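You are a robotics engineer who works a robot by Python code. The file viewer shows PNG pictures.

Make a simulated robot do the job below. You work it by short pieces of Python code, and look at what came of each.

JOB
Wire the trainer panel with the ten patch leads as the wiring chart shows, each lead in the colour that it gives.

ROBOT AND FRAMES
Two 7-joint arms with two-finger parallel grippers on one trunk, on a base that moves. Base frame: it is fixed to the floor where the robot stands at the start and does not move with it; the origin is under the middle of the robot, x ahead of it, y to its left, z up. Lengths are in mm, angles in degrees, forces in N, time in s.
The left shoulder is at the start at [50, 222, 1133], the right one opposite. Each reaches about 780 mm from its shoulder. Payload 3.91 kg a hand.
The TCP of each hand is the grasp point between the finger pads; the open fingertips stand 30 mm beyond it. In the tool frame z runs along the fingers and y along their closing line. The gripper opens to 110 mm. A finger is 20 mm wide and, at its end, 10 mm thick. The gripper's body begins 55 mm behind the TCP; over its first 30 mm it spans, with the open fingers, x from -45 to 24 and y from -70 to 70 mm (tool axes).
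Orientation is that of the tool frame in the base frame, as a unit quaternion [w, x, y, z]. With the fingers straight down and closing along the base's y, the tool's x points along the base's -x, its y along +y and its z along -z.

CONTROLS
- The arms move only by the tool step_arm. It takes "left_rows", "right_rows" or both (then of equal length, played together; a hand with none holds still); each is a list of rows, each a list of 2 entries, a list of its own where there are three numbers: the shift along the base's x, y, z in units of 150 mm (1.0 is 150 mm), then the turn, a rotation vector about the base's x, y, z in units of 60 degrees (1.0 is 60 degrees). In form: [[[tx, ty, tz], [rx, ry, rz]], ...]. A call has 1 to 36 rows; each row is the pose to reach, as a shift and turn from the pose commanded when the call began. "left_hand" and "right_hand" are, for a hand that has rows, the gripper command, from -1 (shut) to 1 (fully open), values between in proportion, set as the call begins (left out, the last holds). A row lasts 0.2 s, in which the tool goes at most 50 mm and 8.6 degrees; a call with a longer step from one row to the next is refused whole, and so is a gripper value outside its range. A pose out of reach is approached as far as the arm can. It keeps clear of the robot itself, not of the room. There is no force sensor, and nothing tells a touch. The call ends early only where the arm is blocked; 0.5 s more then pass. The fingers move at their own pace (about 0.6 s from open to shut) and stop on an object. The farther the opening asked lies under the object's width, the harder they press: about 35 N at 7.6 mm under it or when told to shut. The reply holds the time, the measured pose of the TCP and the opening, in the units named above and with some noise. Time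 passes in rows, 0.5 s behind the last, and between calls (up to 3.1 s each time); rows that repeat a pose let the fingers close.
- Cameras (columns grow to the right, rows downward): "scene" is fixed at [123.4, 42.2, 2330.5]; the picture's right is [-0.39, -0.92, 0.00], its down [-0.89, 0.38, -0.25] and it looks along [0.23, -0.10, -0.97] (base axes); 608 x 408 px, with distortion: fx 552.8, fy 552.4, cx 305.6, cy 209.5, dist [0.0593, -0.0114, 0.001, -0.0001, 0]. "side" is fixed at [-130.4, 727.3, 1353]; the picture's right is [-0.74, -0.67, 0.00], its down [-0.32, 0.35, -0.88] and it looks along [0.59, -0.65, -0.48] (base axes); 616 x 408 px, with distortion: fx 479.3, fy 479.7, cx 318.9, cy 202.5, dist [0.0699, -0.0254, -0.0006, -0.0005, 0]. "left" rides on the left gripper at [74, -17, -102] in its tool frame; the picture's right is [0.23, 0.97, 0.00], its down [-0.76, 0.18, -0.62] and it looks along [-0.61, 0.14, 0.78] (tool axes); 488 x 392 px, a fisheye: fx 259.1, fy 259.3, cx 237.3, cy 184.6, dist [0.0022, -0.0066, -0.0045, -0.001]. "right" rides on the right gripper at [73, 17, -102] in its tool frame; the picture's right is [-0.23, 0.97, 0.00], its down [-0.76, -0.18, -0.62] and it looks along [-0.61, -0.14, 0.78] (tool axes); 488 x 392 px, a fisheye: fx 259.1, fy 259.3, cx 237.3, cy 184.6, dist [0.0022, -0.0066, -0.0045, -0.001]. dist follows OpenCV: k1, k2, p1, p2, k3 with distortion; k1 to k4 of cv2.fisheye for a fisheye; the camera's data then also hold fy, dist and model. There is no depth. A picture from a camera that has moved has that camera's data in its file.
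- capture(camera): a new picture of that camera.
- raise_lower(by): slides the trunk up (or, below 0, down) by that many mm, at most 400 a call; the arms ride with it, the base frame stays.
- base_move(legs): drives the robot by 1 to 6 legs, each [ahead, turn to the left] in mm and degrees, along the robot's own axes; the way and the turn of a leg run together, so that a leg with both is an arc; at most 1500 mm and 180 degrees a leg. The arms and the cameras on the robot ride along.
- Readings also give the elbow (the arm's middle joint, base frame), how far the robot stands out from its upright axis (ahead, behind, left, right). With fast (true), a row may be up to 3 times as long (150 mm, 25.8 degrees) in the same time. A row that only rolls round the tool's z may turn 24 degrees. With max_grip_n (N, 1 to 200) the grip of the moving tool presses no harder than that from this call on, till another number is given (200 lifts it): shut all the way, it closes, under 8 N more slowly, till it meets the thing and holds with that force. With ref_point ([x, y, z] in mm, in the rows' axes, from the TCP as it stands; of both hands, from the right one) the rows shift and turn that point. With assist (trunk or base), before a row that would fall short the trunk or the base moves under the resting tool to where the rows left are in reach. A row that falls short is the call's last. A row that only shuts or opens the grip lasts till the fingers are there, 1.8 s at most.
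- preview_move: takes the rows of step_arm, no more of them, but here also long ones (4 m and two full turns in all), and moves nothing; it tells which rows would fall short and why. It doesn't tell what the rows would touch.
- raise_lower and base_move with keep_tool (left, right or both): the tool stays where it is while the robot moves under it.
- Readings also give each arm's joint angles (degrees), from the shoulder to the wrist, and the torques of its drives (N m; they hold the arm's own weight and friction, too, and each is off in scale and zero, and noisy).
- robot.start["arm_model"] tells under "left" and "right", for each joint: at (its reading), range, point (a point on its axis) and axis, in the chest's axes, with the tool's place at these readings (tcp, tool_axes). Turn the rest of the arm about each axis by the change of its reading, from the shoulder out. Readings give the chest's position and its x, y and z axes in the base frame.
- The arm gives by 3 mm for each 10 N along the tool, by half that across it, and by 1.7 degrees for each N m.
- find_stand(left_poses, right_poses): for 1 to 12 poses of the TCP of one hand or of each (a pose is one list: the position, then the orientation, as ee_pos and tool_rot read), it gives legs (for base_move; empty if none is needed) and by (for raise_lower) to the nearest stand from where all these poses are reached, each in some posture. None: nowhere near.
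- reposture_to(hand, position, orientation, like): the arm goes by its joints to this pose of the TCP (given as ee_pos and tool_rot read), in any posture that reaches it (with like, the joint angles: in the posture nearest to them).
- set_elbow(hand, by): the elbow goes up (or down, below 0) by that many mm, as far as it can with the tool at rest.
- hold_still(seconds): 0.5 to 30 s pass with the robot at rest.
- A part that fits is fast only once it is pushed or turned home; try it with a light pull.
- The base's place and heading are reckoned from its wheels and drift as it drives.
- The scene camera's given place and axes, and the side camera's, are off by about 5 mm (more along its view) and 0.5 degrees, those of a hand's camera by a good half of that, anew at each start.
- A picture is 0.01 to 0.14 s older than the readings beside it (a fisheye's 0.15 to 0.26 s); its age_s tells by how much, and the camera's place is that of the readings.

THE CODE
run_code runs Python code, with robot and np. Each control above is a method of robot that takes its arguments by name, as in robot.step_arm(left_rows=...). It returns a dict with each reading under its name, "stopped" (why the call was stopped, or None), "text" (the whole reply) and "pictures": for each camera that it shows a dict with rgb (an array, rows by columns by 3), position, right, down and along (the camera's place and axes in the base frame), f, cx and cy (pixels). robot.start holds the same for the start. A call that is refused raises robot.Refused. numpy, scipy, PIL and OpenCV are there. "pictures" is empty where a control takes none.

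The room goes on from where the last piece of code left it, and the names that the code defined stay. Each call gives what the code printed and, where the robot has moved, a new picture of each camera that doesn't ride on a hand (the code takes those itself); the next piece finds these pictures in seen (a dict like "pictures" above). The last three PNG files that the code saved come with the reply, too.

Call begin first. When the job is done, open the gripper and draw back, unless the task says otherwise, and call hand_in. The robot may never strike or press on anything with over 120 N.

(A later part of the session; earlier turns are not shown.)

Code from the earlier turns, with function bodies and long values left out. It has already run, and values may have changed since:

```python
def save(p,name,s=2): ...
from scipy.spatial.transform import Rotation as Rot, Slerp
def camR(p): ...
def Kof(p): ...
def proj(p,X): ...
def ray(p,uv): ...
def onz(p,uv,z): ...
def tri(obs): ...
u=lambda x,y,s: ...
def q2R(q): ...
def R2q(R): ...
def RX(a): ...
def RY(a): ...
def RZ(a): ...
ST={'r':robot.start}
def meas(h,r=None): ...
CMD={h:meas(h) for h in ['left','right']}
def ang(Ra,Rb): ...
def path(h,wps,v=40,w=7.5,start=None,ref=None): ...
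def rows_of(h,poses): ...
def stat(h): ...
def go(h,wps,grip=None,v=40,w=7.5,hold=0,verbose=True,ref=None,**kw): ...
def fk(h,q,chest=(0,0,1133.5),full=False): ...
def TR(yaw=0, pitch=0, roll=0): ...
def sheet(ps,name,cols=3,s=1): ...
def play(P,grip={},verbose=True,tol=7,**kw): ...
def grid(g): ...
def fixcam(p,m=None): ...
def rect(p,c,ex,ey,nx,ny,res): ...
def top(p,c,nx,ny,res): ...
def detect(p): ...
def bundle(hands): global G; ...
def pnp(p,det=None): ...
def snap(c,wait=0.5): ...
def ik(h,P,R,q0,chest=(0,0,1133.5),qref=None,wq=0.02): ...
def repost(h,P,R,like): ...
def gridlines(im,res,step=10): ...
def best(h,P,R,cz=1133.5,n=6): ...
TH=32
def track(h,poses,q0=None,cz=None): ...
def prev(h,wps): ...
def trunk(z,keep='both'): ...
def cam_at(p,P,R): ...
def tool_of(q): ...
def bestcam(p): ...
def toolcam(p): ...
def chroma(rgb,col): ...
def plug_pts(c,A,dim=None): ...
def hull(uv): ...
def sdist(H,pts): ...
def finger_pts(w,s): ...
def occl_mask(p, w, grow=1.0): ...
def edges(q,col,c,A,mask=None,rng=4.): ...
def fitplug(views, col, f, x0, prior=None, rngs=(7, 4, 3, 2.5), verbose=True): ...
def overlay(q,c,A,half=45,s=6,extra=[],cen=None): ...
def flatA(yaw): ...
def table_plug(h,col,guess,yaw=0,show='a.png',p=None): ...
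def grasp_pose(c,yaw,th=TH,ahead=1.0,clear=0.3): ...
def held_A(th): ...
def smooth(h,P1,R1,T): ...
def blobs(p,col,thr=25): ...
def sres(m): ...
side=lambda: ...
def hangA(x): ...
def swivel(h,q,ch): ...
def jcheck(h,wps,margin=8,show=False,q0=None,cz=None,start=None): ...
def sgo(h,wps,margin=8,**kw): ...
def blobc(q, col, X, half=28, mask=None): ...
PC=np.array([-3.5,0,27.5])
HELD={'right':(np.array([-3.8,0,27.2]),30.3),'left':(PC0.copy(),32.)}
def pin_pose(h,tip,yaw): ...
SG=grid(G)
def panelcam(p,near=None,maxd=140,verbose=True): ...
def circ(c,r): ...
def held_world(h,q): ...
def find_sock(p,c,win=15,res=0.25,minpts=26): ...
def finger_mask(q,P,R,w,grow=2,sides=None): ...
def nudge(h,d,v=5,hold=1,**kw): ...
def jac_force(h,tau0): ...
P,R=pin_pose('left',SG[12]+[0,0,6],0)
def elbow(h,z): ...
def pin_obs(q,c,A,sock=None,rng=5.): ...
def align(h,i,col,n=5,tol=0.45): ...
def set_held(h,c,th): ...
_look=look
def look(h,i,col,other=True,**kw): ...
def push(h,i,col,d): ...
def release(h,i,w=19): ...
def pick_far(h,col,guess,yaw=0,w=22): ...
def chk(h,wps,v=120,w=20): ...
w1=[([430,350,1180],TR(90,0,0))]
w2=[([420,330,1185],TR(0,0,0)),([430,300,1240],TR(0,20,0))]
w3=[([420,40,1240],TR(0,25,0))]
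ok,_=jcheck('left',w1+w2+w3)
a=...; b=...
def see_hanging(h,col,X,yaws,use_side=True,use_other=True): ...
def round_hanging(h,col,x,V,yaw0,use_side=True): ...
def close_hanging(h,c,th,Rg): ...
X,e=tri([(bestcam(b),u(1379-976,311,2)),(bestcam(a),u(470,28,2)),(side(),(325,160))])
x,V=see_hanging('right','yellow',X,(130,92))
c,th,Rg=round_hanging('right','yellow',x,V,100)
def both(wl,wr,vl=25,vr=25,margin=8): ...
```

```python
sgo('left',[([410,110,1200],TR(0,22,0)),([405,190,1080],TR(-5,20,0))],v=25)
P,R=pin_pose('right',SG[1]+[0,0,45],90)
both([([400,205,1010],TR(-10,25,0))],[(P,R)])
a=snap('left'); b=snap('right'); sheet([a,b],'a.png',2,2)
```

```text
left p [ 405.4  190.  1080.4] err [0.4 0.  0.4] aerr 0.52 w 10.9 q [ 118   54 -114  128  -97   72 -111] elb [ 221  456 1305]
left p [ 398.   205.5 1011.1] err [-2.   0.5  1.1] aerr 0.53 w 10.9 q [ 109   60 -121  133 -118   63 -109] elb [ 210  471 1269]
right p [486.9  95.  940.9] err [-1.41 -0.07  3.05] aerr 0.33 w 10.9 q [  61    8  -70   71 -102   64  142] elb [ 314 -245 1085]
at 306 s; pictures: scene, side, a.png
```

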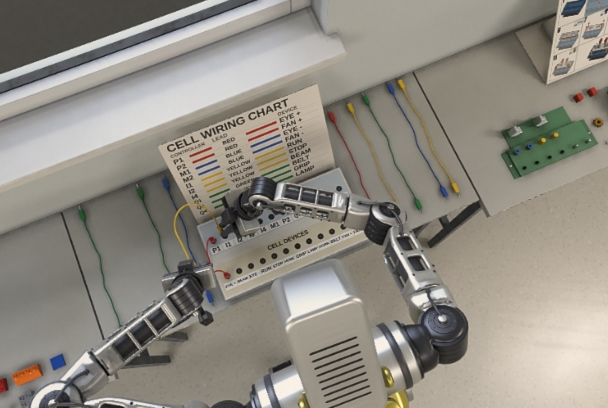

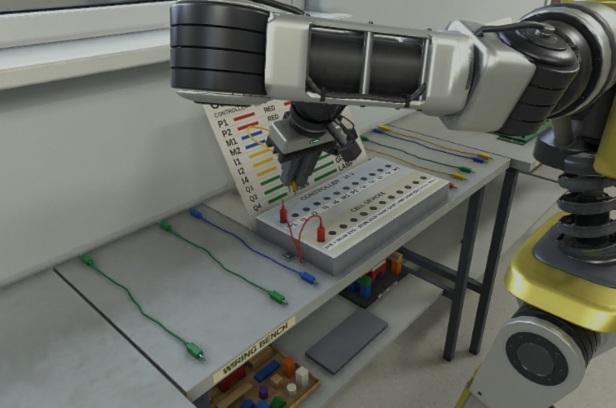

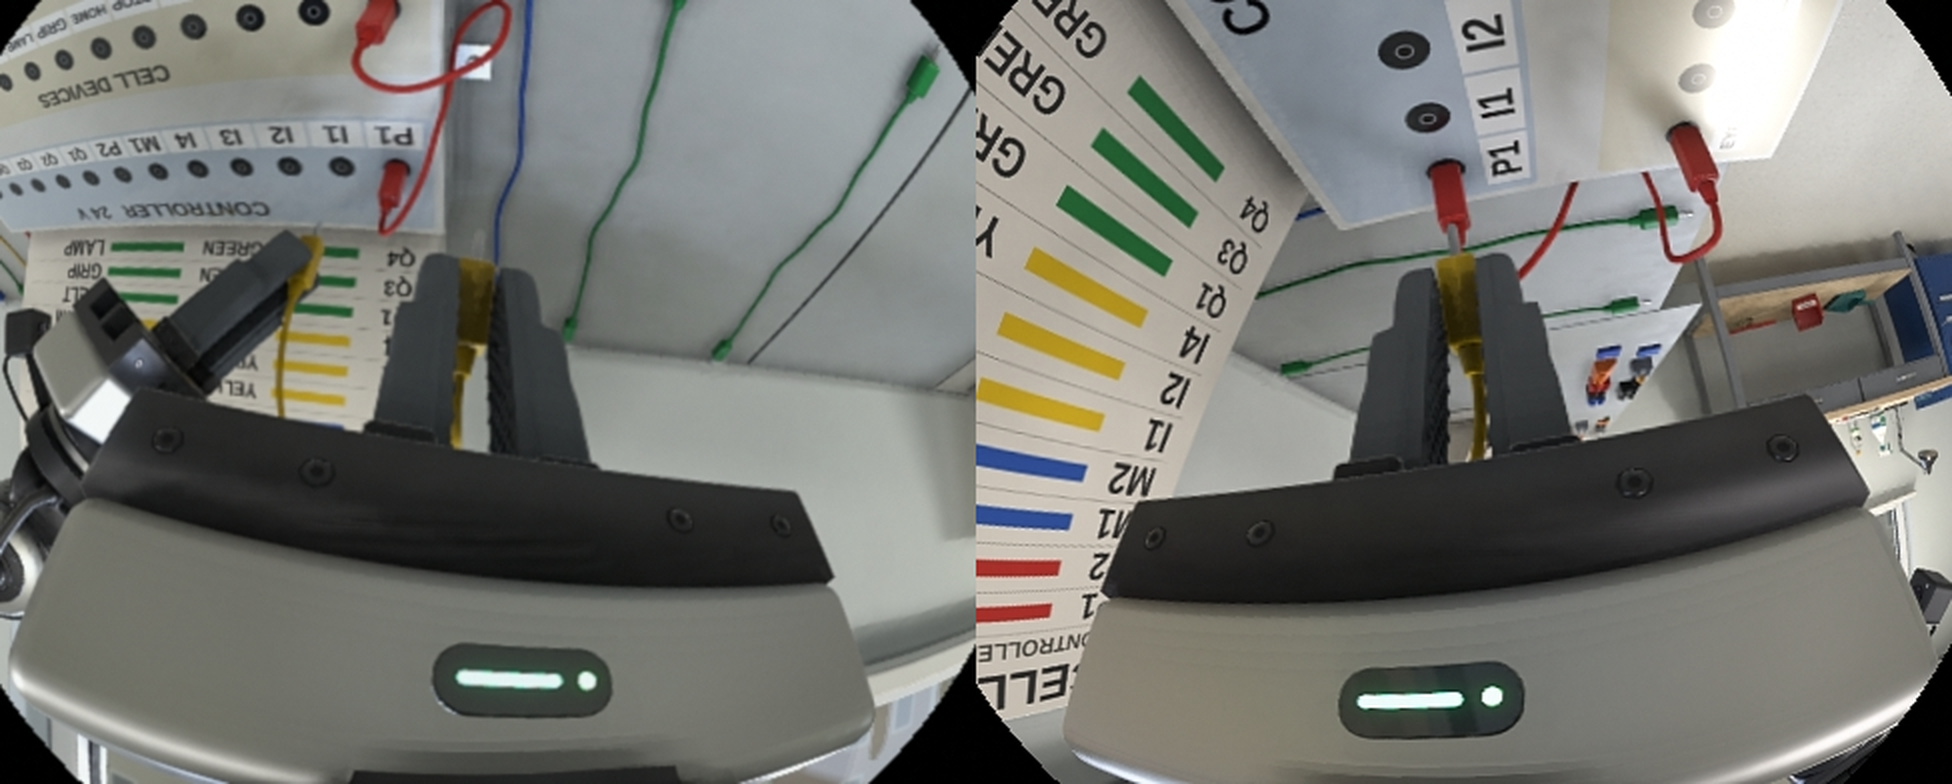

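```python
_look.__defaults__=(True,'a.png',True,0.5,8.0)
P,R=pin_pose('right',SG[1]+[0,0,5],90)
both([([400,195,965],TR(-10,28,0))],[(P,R)],10,10)
LOOKS=[]; d=align('right',1,'yellow'); sheet(sum(LOOKS[-2:],[]),'b.png',4); print(HELD)
if np.hypot(*d[:2])<0.7: ok=push('right',1,'yellow',d)
```

```text
left p [399.  195.5 965.6] err [-1.   0.5  0.6] aerr 0.25 w 10.9 q [ 100   57 -123  131 -132   60 -101] elb [ 225  462 1244]
right p [489.   93.7 899.5] err [ 0.69 -1.37  1.65] aerr 0.34 w 10.9 q [  58    7  -71   66 -102   61  137] elb [ 305 -238 1070]
tip-sock [-0.51 -1.58  5.99] tilt [ 0.2 -0.1] x [ 0.19 -0.04  0.65 -0.02] socks [3, 9] edges [68, 35] pin [(30, 0.2), (27, 0.1)] rms 0.20
tip-sock [0.18 0.25 3.96] tilt [ 0.17 -0.08] x [ 0.02  0.02 -0.07 -0.02] socks [3, 9] edges [68, 33] pin [(37, 0.2), (20, 0.1)] rms 0.19
{'right': (array([-3.3 , -0.21, 28.09]), np.float64(35.6814151636441)), 'left': (array([-5.06,  0.5 , 28.39]), 32.0)}
  cmd -6.0 lag 1.5 F [-0.72 -2.06  4.19]
tip-sock [ 0.47 -0.11 -5.3 ] tilt [0.07 0.04] x [-0.05 -0.13 -0.04 -0.  ] socks [3] edges [68] pin [None] rms 0.16
  cmd -11.0 lag 1.7 F [-2.2  -3.32  7.05]
  cmd -15.0 lag 2.2 F [-4.12 -5.78  8.97]
  cmd -18.0 lag 4.6 F [-1.09 -3.69  9.2 ]
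  cmd -20.0 lag 6.5 F [-2.55 -5.67 13.6 ]
  cmd -21.5 lag 8.0 F [-4.42 -7.73 16.64]
tip-sock [  0.68  -0.19 -13.62] tilt [0.18 0.49] x [ 0.13 -0.08  0.   -0.  ] socks [3] edges [68] pin [None] rms 0.16
  cmd -14.0 lag 0.6 F [-1.63 -4.55  4.94]
  cmd -12.5 lag -0.8 F [-0.14 -4.15  2.11]
tip-sock [  0.65  -0.23 -13.63] tilt [ 0.09 -0.08] x [ 0.09 -0.09 -0.03  0.  ] socks [3] edges [68] pin [None] rms 0.17
  cmd -18.0 lag 4.5 F [ 0.65 -3.78  8.23]
  cmd -14.5 lag 1.1 F [-0.43 -5.31  4.78]
SEATED -13.624951928981773 -13.628932521201818
at 317 s; pictures: scene, side, b.png, a.png
```

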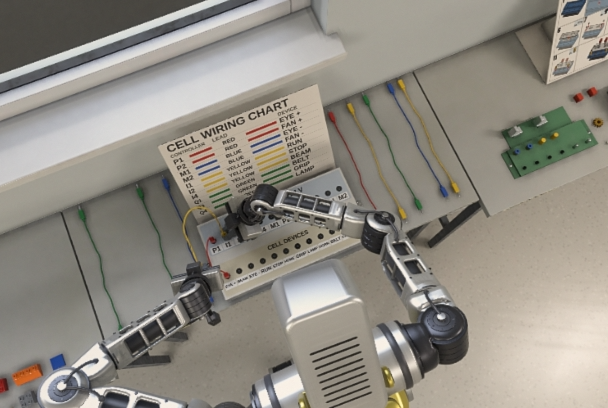

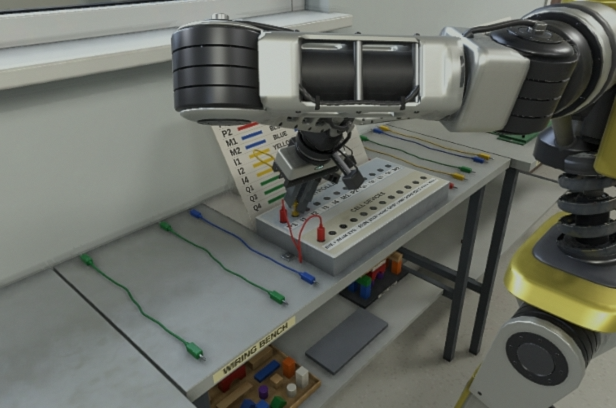

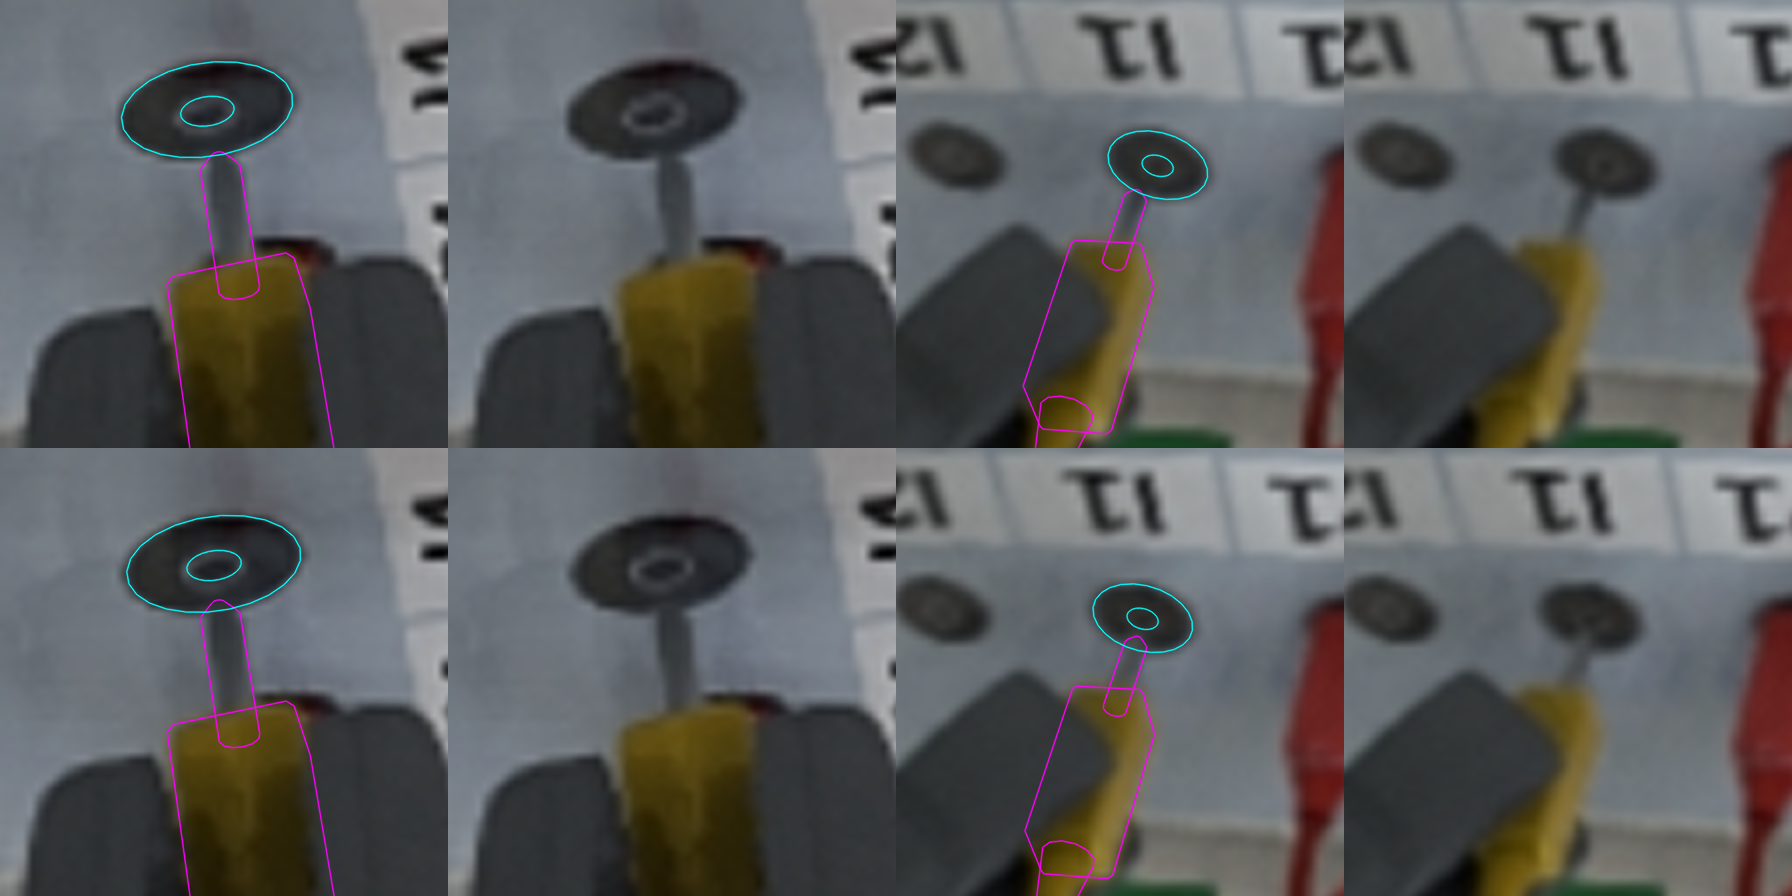

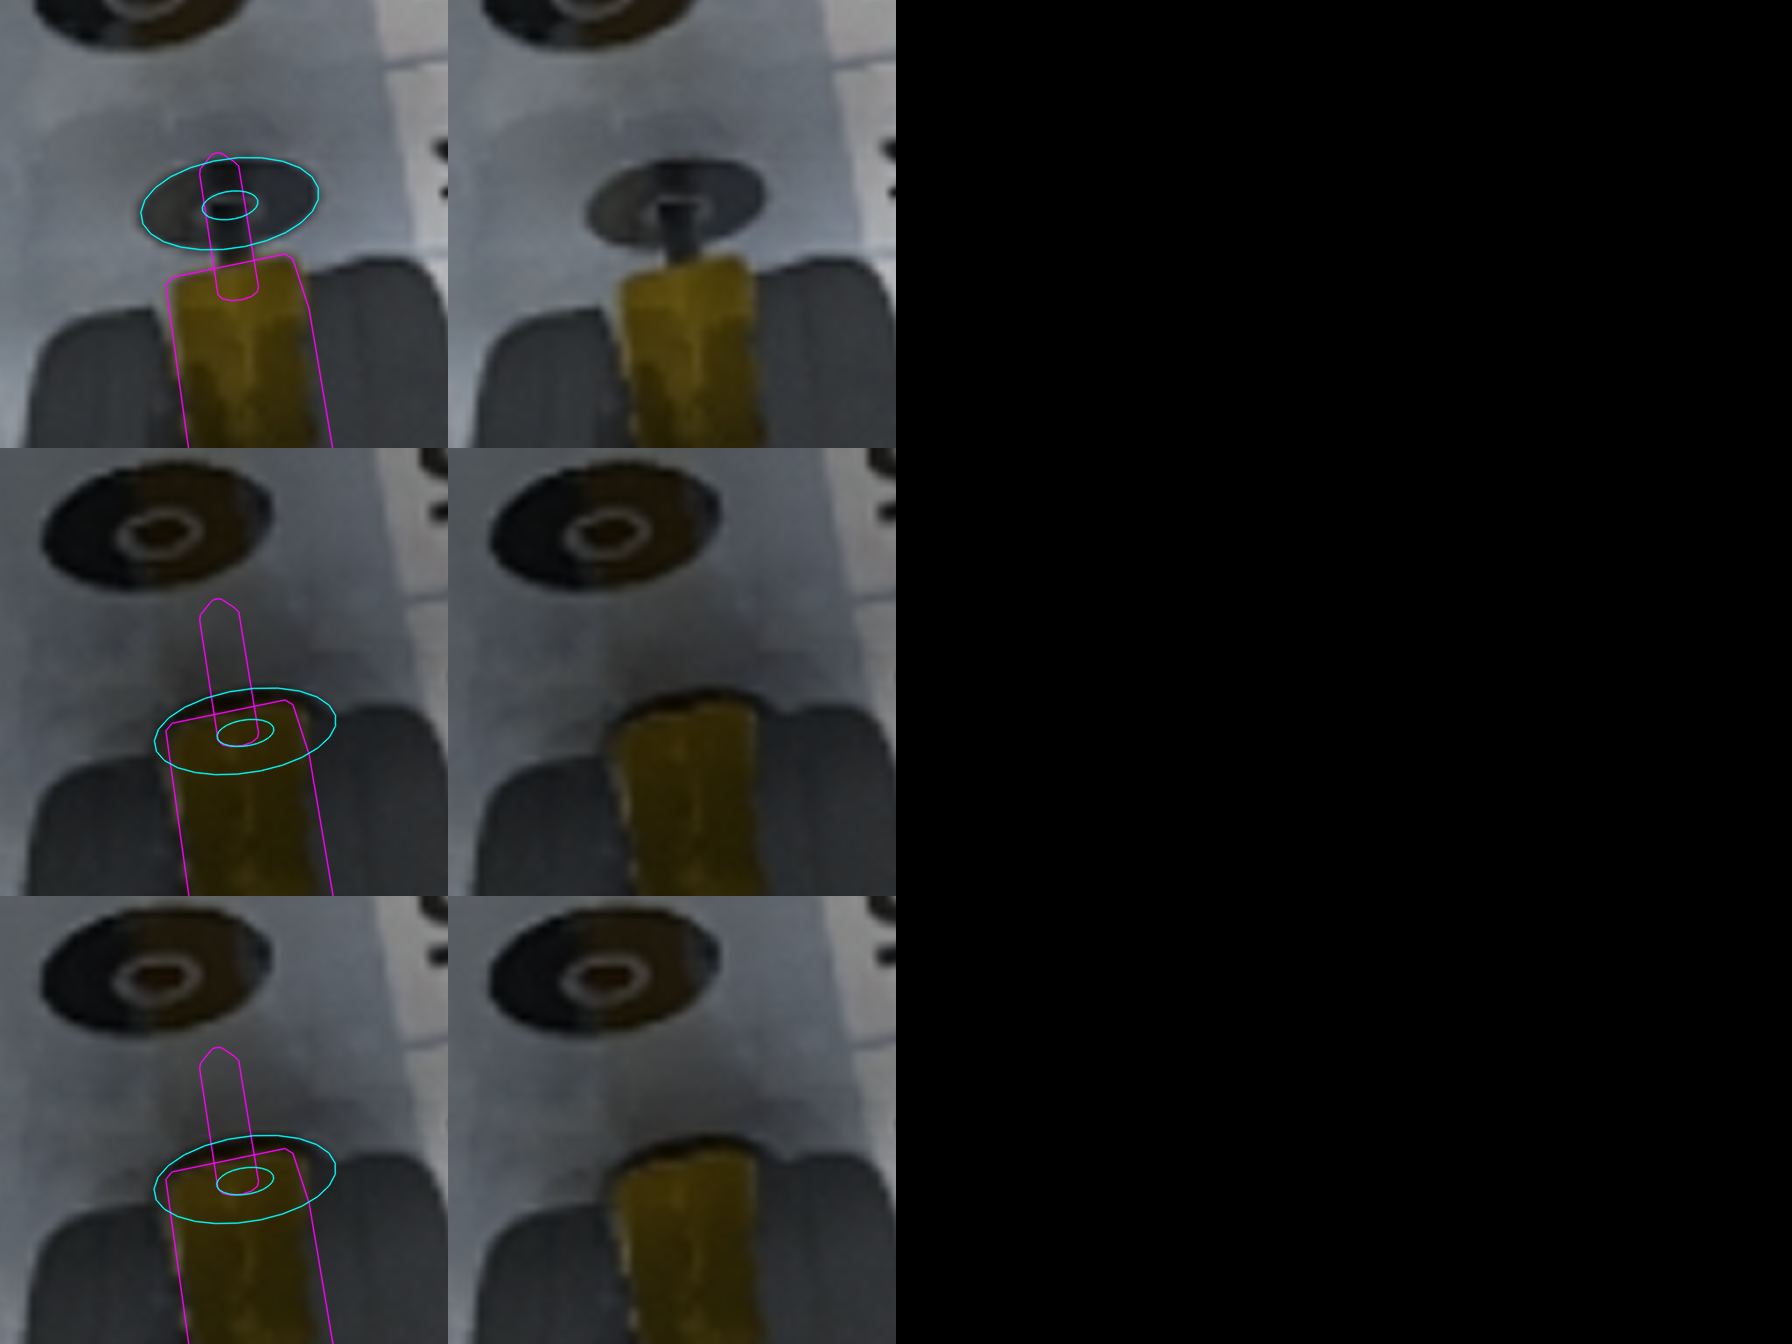

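```python
def insert(h,i,col):
    global LOOKS
    LOOKS=[]; d=align(h,i,col); A=LOOKS[-1]; ok=False
    if np.hypot(*d[:2])<0.7: ok=push(h,i,col,d)
    sheet([A[0],A[1],A[2],A[3],LOOKS[-1][0],LOOKS[-1][1]],'a.png',6,0.7); return ok
def observer(i): return (SG[i]+[46,-127,95],TR(100,25,0))
release('right',1,22)
sgo('right',[observer(15)],grip=110)
P,R=pin_pose('left',SG[15]+[0,0,5],0)
sgo('left',[([385,150,985],TR(-5,30,0)),(P+[0,0,70],R),(P,R,12)],v=20,margin=5)
a=snap('left'); b=snap('right'); sheet([a,b],'b.png',2,1.6)
```

```text
right p [487.4  63.7 924.3] err [-1.42 -2.96  2.41] aerr 0.38 w 22.1 q [  59   13  -69   73 -101   64  140] elb [ 305 -270 1077]
right p [431.5 -82.8 941.2] err [ 0.57 -1.14  1.14] aerr 0.35 w 110.1 q [ 59  37 -69  98 -96  76 134] elb [ 264 -388 1102]
left p [365.7  46.3 899.9] err [0.11 1.46 0.94] aerr 0.16 w 10.9 q [  83   18 -120  121 -144   81  -62] elb [ 339  300 1179]
at 326 s; pictures: scene, side, b.png
```

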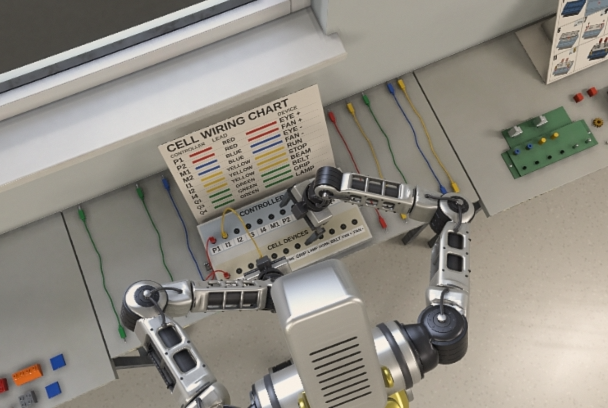

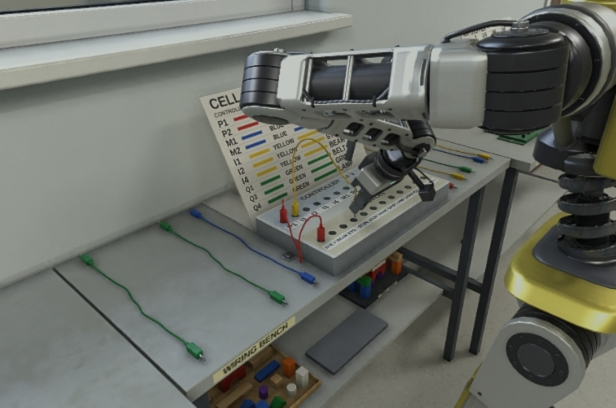

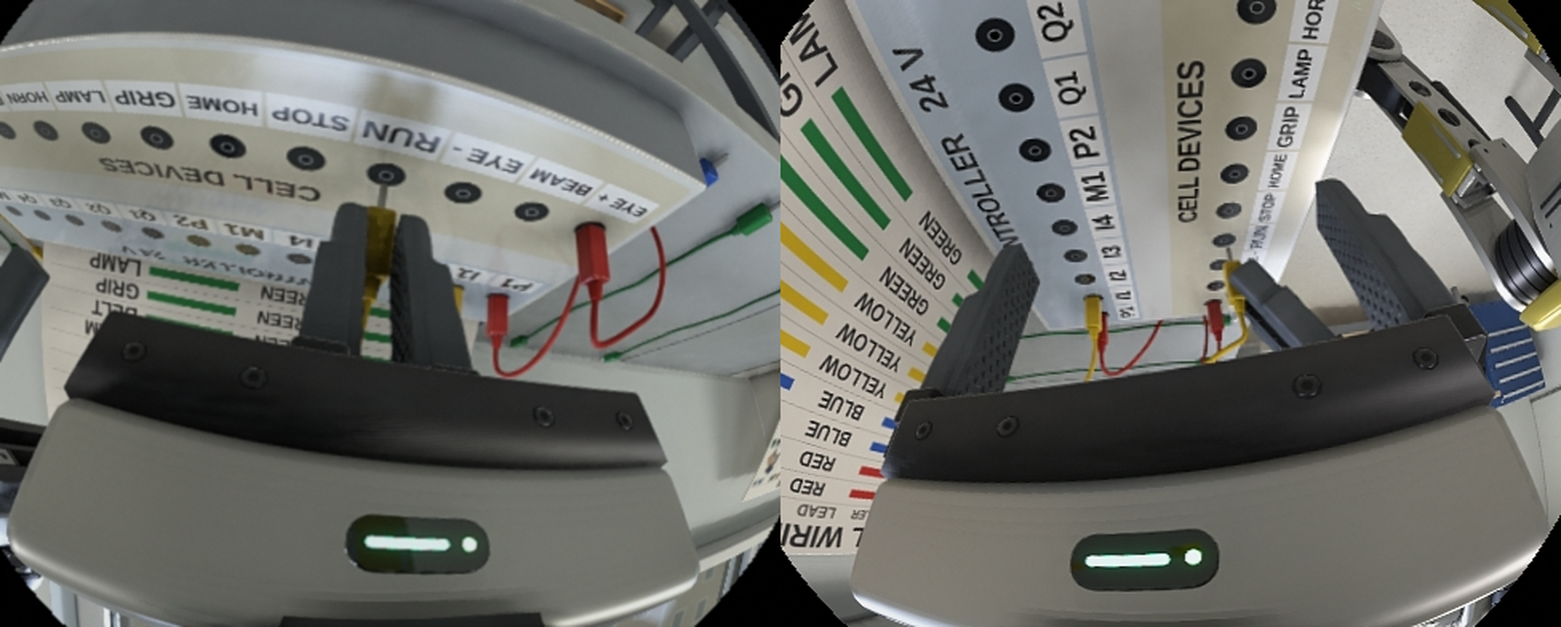

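```python
ok=insert('left',15,'yellow')
if ok:
    release('left',15)
    sgo('left',[([340,120,1020],TR(0,15,0)),([400,250,1100],TR(0,0,0))],margin=3)
    save(snap('side',0),'b.png',2)
```

```text
tip-sock [-1.52 -0.16  6.53] tilt [0.14 0.32] x [ 0.54  0.09 -0.52  0.  ] socks [9, 10] edges [66, 29] pin [(58, -0.3), (51, 0.1)] rms 0.26
tip-sock [-0.03  0.49  3.4 ] tilt [0.11 0.32] x [-0.1   0.03  0.1   0.  ] socks [9, 10] edges [66, 32] pin [(61, -0.3), (56, 0.1)] rms 0.27
tip-sock [-0.47 -0.46  4.54] tilt [0.12 0.33] x [ 0.08 -0.04 -0.07  0.01] socks [9, 10] edges [66, 28] pin [(60, -0.2), (52, 0.1)] rms 0.27
tip-sock [ 0.42 -0.89  3.37] tilt [0.12 0.34] x [-0.03  0.05  0.06  0.  ] socks [9, 10] edges [66, 28] pin [(59, -0.3), (55, 0.1)] rms 0.24
tip-sock [-0.09  0.53  3.21] tilt [0.13 0.33] x [-0.05 -0.01  0.1   0.  ] socks [9, 10] edges [66, 32] pin [(63, -0.3), (59, 0.1)] rms 0.27
tip-sock [-0.6  -0.44  3.16] tilt [0.12 0.32] x [ 0.05  0.   -0.08  0.  ] socks [9, 10] edges [66, 29] pin [(60, -0.3), (55, 0.1)] rms 0.26
at 331 s; pictures: scene, side, a.png
```

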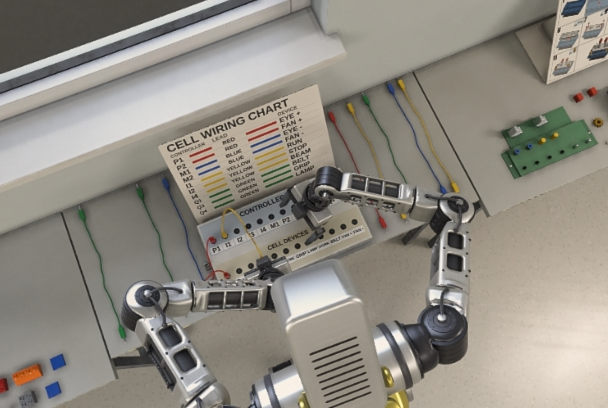

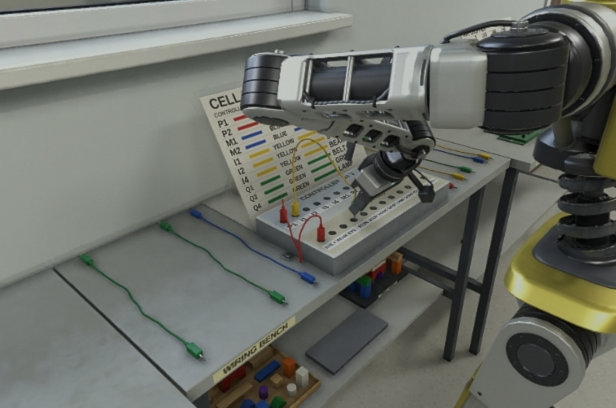

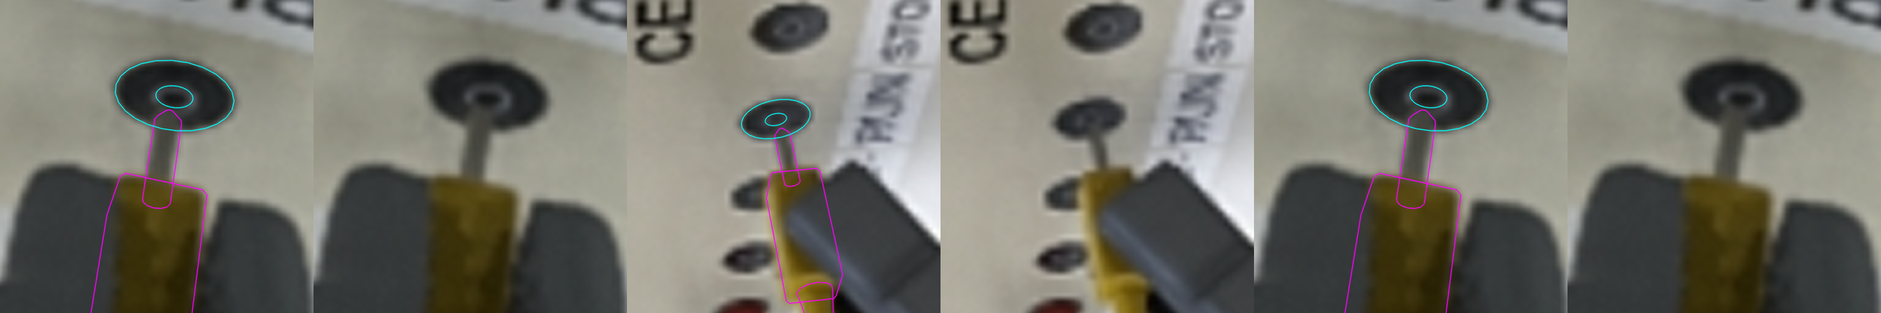

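```python
def align(h,i,col,n=4,tol=0.6):
    for k in range(n):
        d,A,V=look(h,i,col); e=np.hypot(*d[:2])
        if e<tol and d[2]<5.8: return d
        g=0.5 if e<1.1 else 0.85
        nudge(h,[-d[0]*g,-d[1]*g,3.5-d[2] if abs(3.5-d[2])>1.2 else 0])
    d,A,V=look(h,i,col); return d
def insert(h,i,col):
    global LOOKS
    LOOKS=[]; d=align(h,i,col); A=LOOKS[-1]; ok=False
    if np.hypot(*d[:2])<1.0: ok=push(h,i,col,d)
    sheet([A[0],A[1],A[2],A[3],LOOKS[-1][0],LOOKS[-1][1]],'a.png',6,0.7); return ok
ok=insert('left',15,'yellow')
if ok:
    release('left',15)
    sgo('left',[([340,120,1020],TR(0,15,0)),([400,250,1100],TR(0,0,0))],margin=3)
    save(snap('side',0),'b.png',2)
```

```text
tip-sock [-0.61 -0.42  3.21] tilt [0.12 0.32] x [ 0.01 -0.   -0.03  0.  ] socks [9, 10] edges [66, 29] pin [(65, -0.3), (55, 0.1)] rms 0.26
tip-sock [0.82 0.2  3.24] tilt [0.12 0.33] x [-0.02  0.01  0.05  0.01] socks [9, 10] edges [66, 30] pin [(65, -0.3), (57, 0.1)] rms 0.26
tip-sock [-0.63 -0.38  3.22] tilt [0.12 0.33] x [ 0.   -0.01 -0.06  0.  ] socks [9, 10] edges [66, 29] pin [(58, -0.3), (53, 0.1)] rms 0.27
tip-sock [-0.07  0.62  3.13] tilt [0.12 0.32] x [-0.03  0.    0.13  0.  ] socks [9, 10] edges [66, 32] pin [(63, -0.3), (61, 0.1)] rms 0.26
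tip-sock [-0.17  0.62  2.13] tilt [0.1  0.32] x [ 0.01 -0.01 -0.07  0.  ] socks [9, 10] edges [66, 29] pin [(71, -0.3), (59, 0.1)] rms 0.28
  cmd -6.0 lag 1.5 F [-0.9   1.72  4.52]
tip-sock [ 0.17  0.5  -4.17] tilt [0.28 0.37] x [ 0.03  0.25 -0.02 -0.  ] socks [9] edges [67] pin [None] rms 0.21
  cmd -11.0 lag 1.9 F [-0.91  1.84  6.27]
  cmd -15.0 lag 1.8 F [-0.74  3.03  8.05]
  cmd -18.0 lag 4.0 F [-0.6   2.86 12.04]
  cmd -20.0 lag 5.9 F [-2.59  2.78 17.41]
  cmd -21.5 lag 7.4 F [-1.83  1.53 15.5 ]
tip-sock [  0.06   0.44 -13.71] tilt [0.91 0.25] x [0.26 0.21 0.03 0.01] socks [7] edges [67] pin [None] rms 0.16
  cmd -14.0 lag 0.2 F [ 0.65 -2.63 -1.25]
  cmd -12.5 lag -1.2 F [ 3.87 -3.64 -8.22]
tip-sock [ -0.04   0.45 -13.55] tilt [-0.    0.21] x [0.19 0.21 0.03 0.  ] socks [8] edges [67] pin [None] rms 0.16
  cmd -18.0 lag 3.0 F [0.51 0.27 5.15]
  cmd -14.5 lag -0.4 F [ 1.91 -2.   -3.  ]
SEATED -13.709107364274814 -13.55024027128809
left p [336.9  46.6 924.8] err [-0.59  1.33  1.54] aerr 0.36 w 18.5 q [  84   18 -118  128 -142   87  -58] elb [ 336  298 1186]
left p [ 399.7  251.  1102.3] err [-0.3  1.   2.3] aerr 0.26 w 18.5 q [ 110   59 -101  113  -78   92 -127] elb [ 213  469 1279]
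at 349 s; pictures: scene, side, a.png, b.png
```

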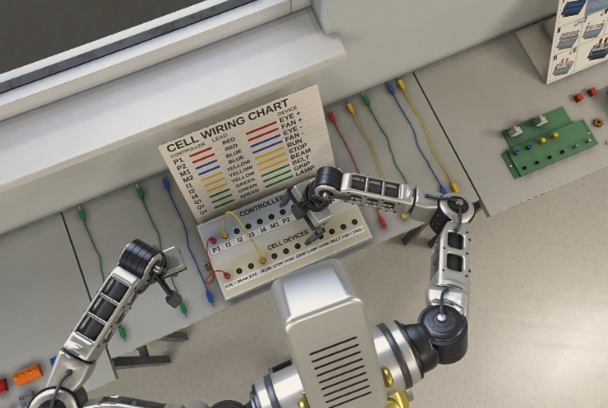

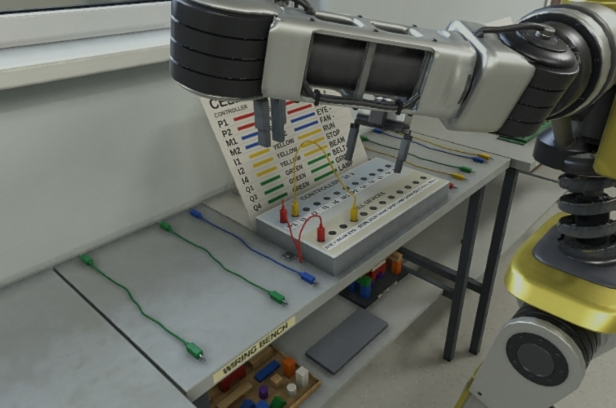

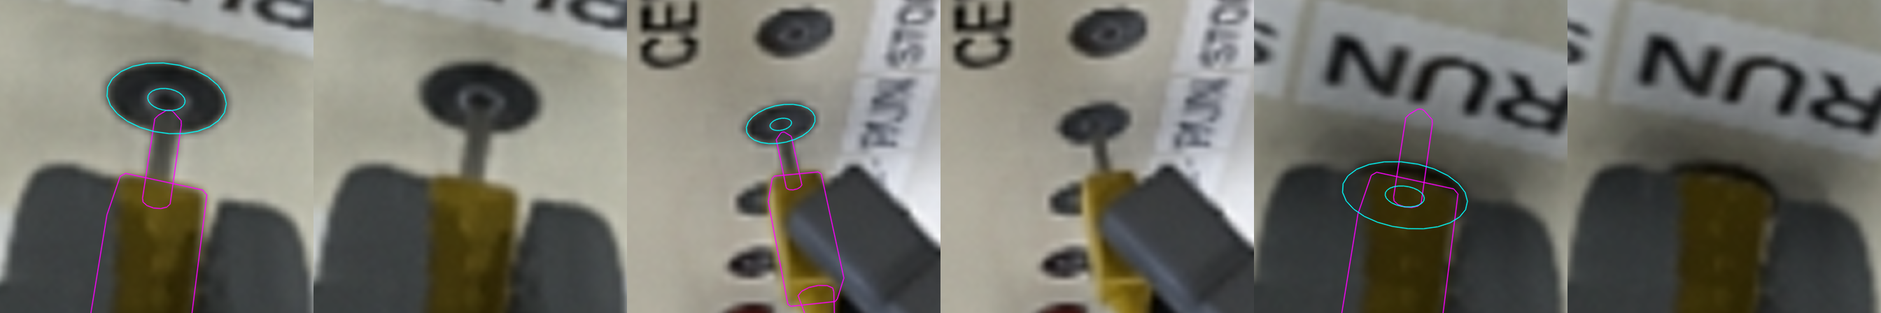

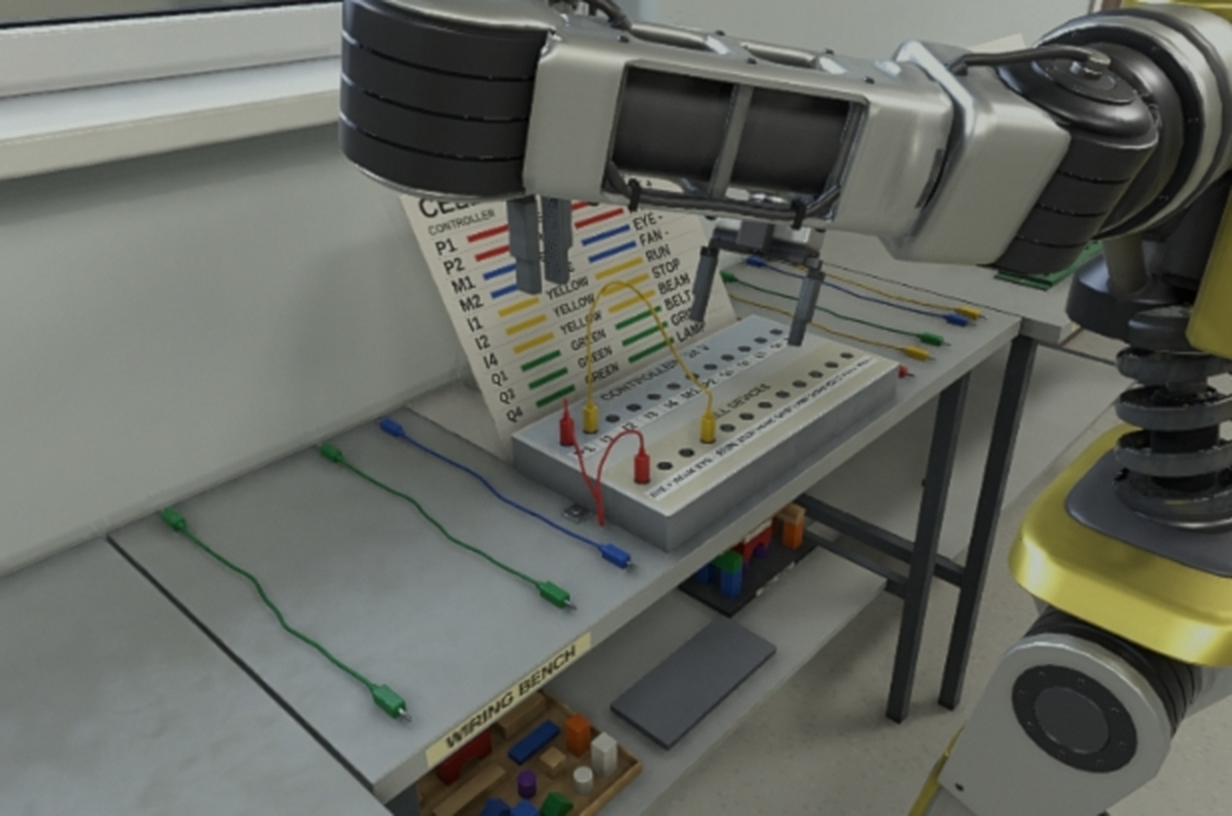

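```python
sgo('right',[([440,-200,1000],TR(120,15,0)),([480,-350,980],TR(0,15,180))],grip=26)
trunk(1060)
elbow('right',1040)
pick_far('right','yellow',[715,-365])
```

```text
right p [ 479.6 -353.3  983.1] err [-0.4 -3.3  3.1] aerr 0.37 w 25.6 q [  65   67  -69  100 -108   76   33] elb [ 176 -490 1173]
trunk [-0.4, 0.8, 1058.9] None
left p [ 399.5  251.  1102.4] err [-0.5  1.   2.4] aerr 0.38 w 18.5 q [ 126   51  -94   96  -64  111 -130] elb [ 213  440 1181]
right p [ 480.9 -352.2  985.2] err [ 0.9 -2.2  5.2] aerr 0.34 w 25.6 q [ 85  64 -62  97 -98 100  31] elb [ 197 -483 1053]
right p [ 479.9 -351.6  982.9] err [-1.   0.6 -2.3] aerr 0.11 w 25.6 q [  78   62  -55   97 -100  103   30] elb [ 201 -478 1042]
right p [ 663.4 -365.   868.1] err [-0.46  0.   -1.58] aerr 0.19 w 25.6 q [  57   51  -56   77 -138   39   32] elb [ 223 -442  965]
fit [ 712.7  -366.81   -0.75] n [84] rms 0.48
fit [ 714.35 -366.77   -0.53] n [112] rms 0.66
right p [ 691.1 -366.1  823.9] err [-0.06 -0.26 -2.34] aerr 0.39 w 22.1 q [  57   44  -57   64 -138   32   28] elb [ 246 -415  947]
F [-3.2  -0.53  1.68]
right p [ 689.9 -364.8  824.9] err [-1.26  1.04 -1.34] aerr 0.56 w 10.7 q [  57   44  -57   64 -138   32   28] elb [ 246 -414  950]
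at 364 s; pictures: scene, side, a.png
```

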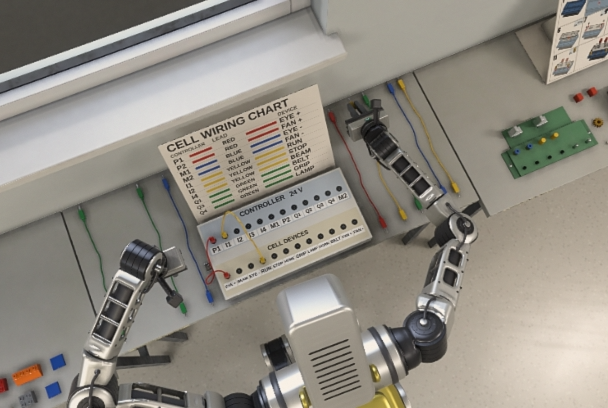

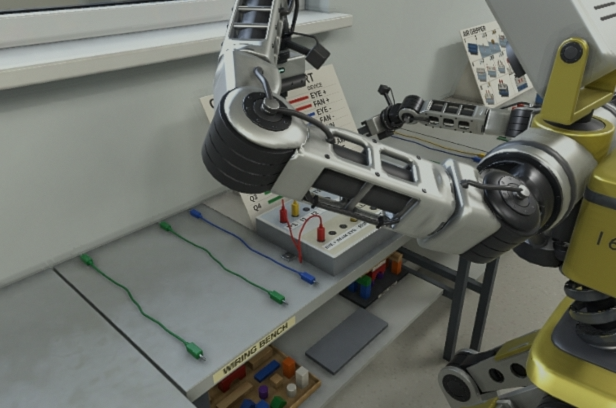

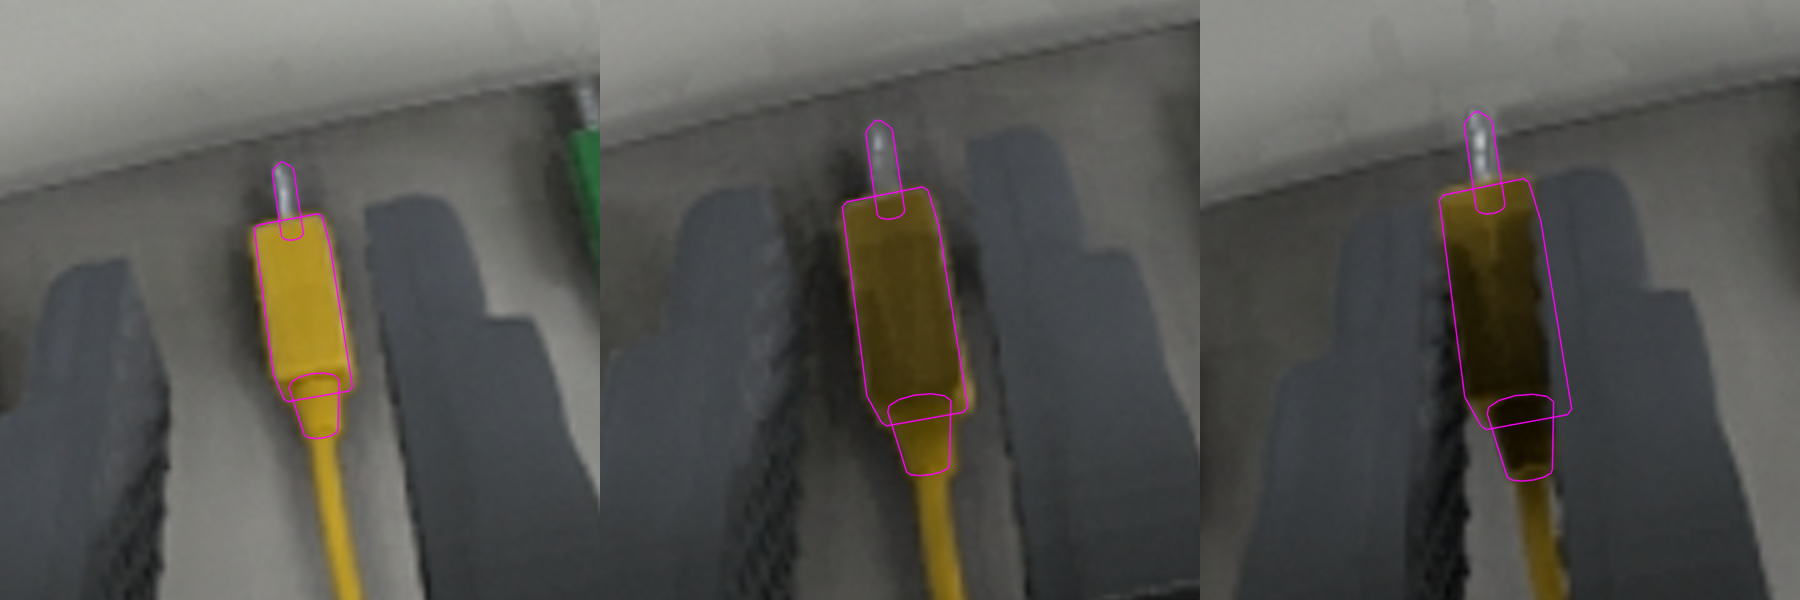

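```python
def lift(h):
    y=CMD[h][0][1]
    sgo(h,[([635,y,975],TR(0,55,180))],v=25,verbose=False)
    trunk(1226)
    sgo(h,[([530,y,1090],TR(0,40,180))],v=25,verbose=False)
    elbow(h,1285)
    sgo(h,[([450,np.sign(y)*min(abs(y),370),1185],TR(0,15,180))],v=25)
lift('right')
sgo('right',[([440,-350,1200],TR(130,5,0)),([440,-330,1270],TR(95,24,0))],w=5,v=20)
w=([440,-150,1275],TR(95,25,0)); assert jcheck('right',[w])[0]
play({'right':smooth('right',*w,3.2)})
elbow('left',1260)
sgo('left',[([380,100,1100],TR(0,15,0)),([350,-60,1060],TR(0,28,0))],grip=70)
a=snap('left'); b=snap('right'); sheet([a,b],'a.png',2,1.6)
```

```text
trunk [0.6, -0.1, 1224.6] None
left p [ 399.3  250.8 1100.4] err [-0.2 -0.2 -2. ] aerr 0.16 w 18.5 q [ 111   59 -103  113  -78   91 -127] elb [ 210  469 1280]
right p [ 636.2 -366.5  972.6] err [ 1.2  -0.75 -2.4 ] aerr 0.45 w 10.7 q [  52   54  -59   80 -142   35   39] elb [ 205 -450 1116]
right p [ 528.3 -365.3 1091. ] err [-1.7   0.45  1.  ] aerr 0.60 w 10.7 q [ 123   70 -128  106 -107   49   42] elb [ 153 -496 1279]
right p [ 450.  -365.5 1187.2] err [0.   0.25 2.2 ] aerr 0.71 w 10.7 q [ 133   68 -116  100  -80   88   29] elb [ 147 -493 1308]
right p [ 439.4 -330.1 1270.8] err [-0.6 -0.1  0.8] aerr 0.21 w 10.7 q [ 136   57 -118   75  -45  102  107] elb [ 180 -460 1347]
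right p [ 438.9 -148.3 1275.8] err [-1.1  1.7  0.8] aerr 0.44 w 10.7 q [ 135   41 -114   87  -37   84  127] elb [ 223 -406 1393]
left p [ 399.3  251.  1100.8] err [0.  0.2 0.4] aerr 0.00 w 18.5 q [ 102   60  -93  113  -81   95 -126] elb [ 213  470 1264]
left p [ 350.9  -61.5 1061.4] err [ 0.9 -1.5  1.4] aerr 0.36 w 69.3 q [ 100    2  -97  113 -109   90  -67] elb [ 345  208 1278]
at 388 s; pictures: scene, side, a.png
```

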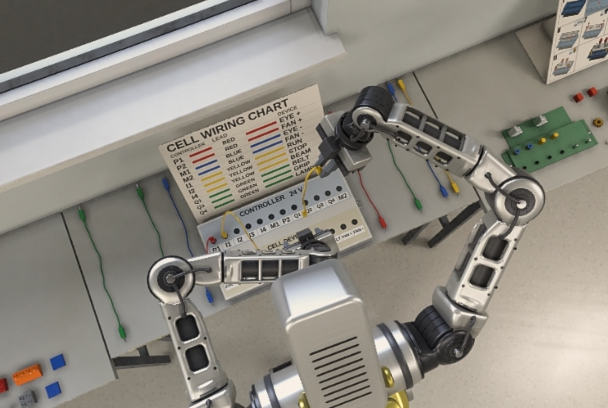

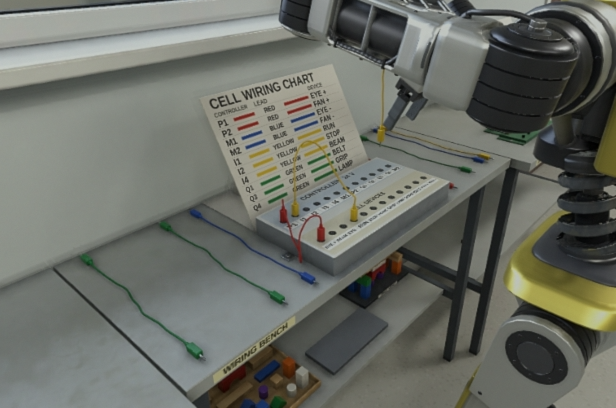

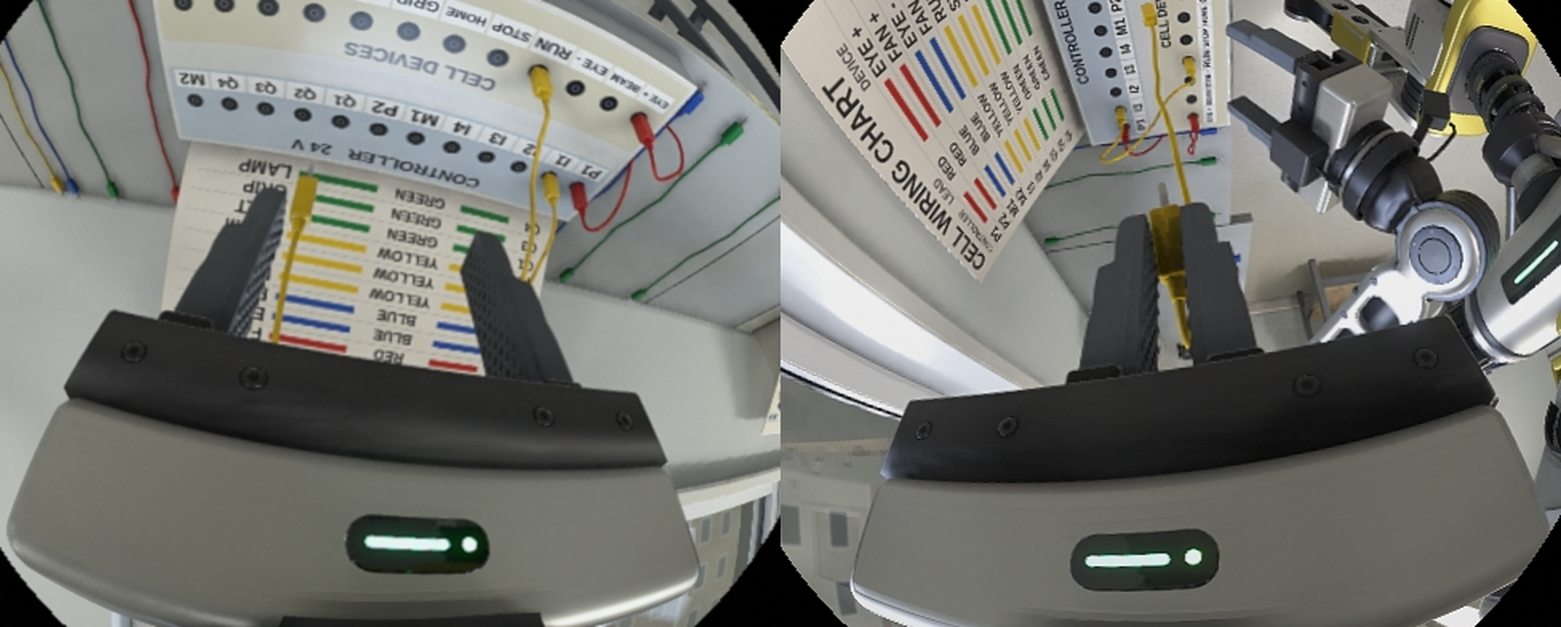

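```python
X,e=tri([(bestcam(a),u(303,195,1.6)),(bestcam(b),u(1149-781,15,1.6)),(side(),(381,133))]); print(X,e)
x,V=see_hanging('left','yellow',X,(-40,-5))
```

```text
[429.01 -97.15 981.8 ] [4.4, 1.6, 1.3]
tri [429.71 -95.99 982.39] [0.8, 0.8]
hang [430.08 -96.24 980.46  -0.96   0.19  -2.94] 6 0.22286382842724656
at 393 s; pictures: scene, side, a.png
```

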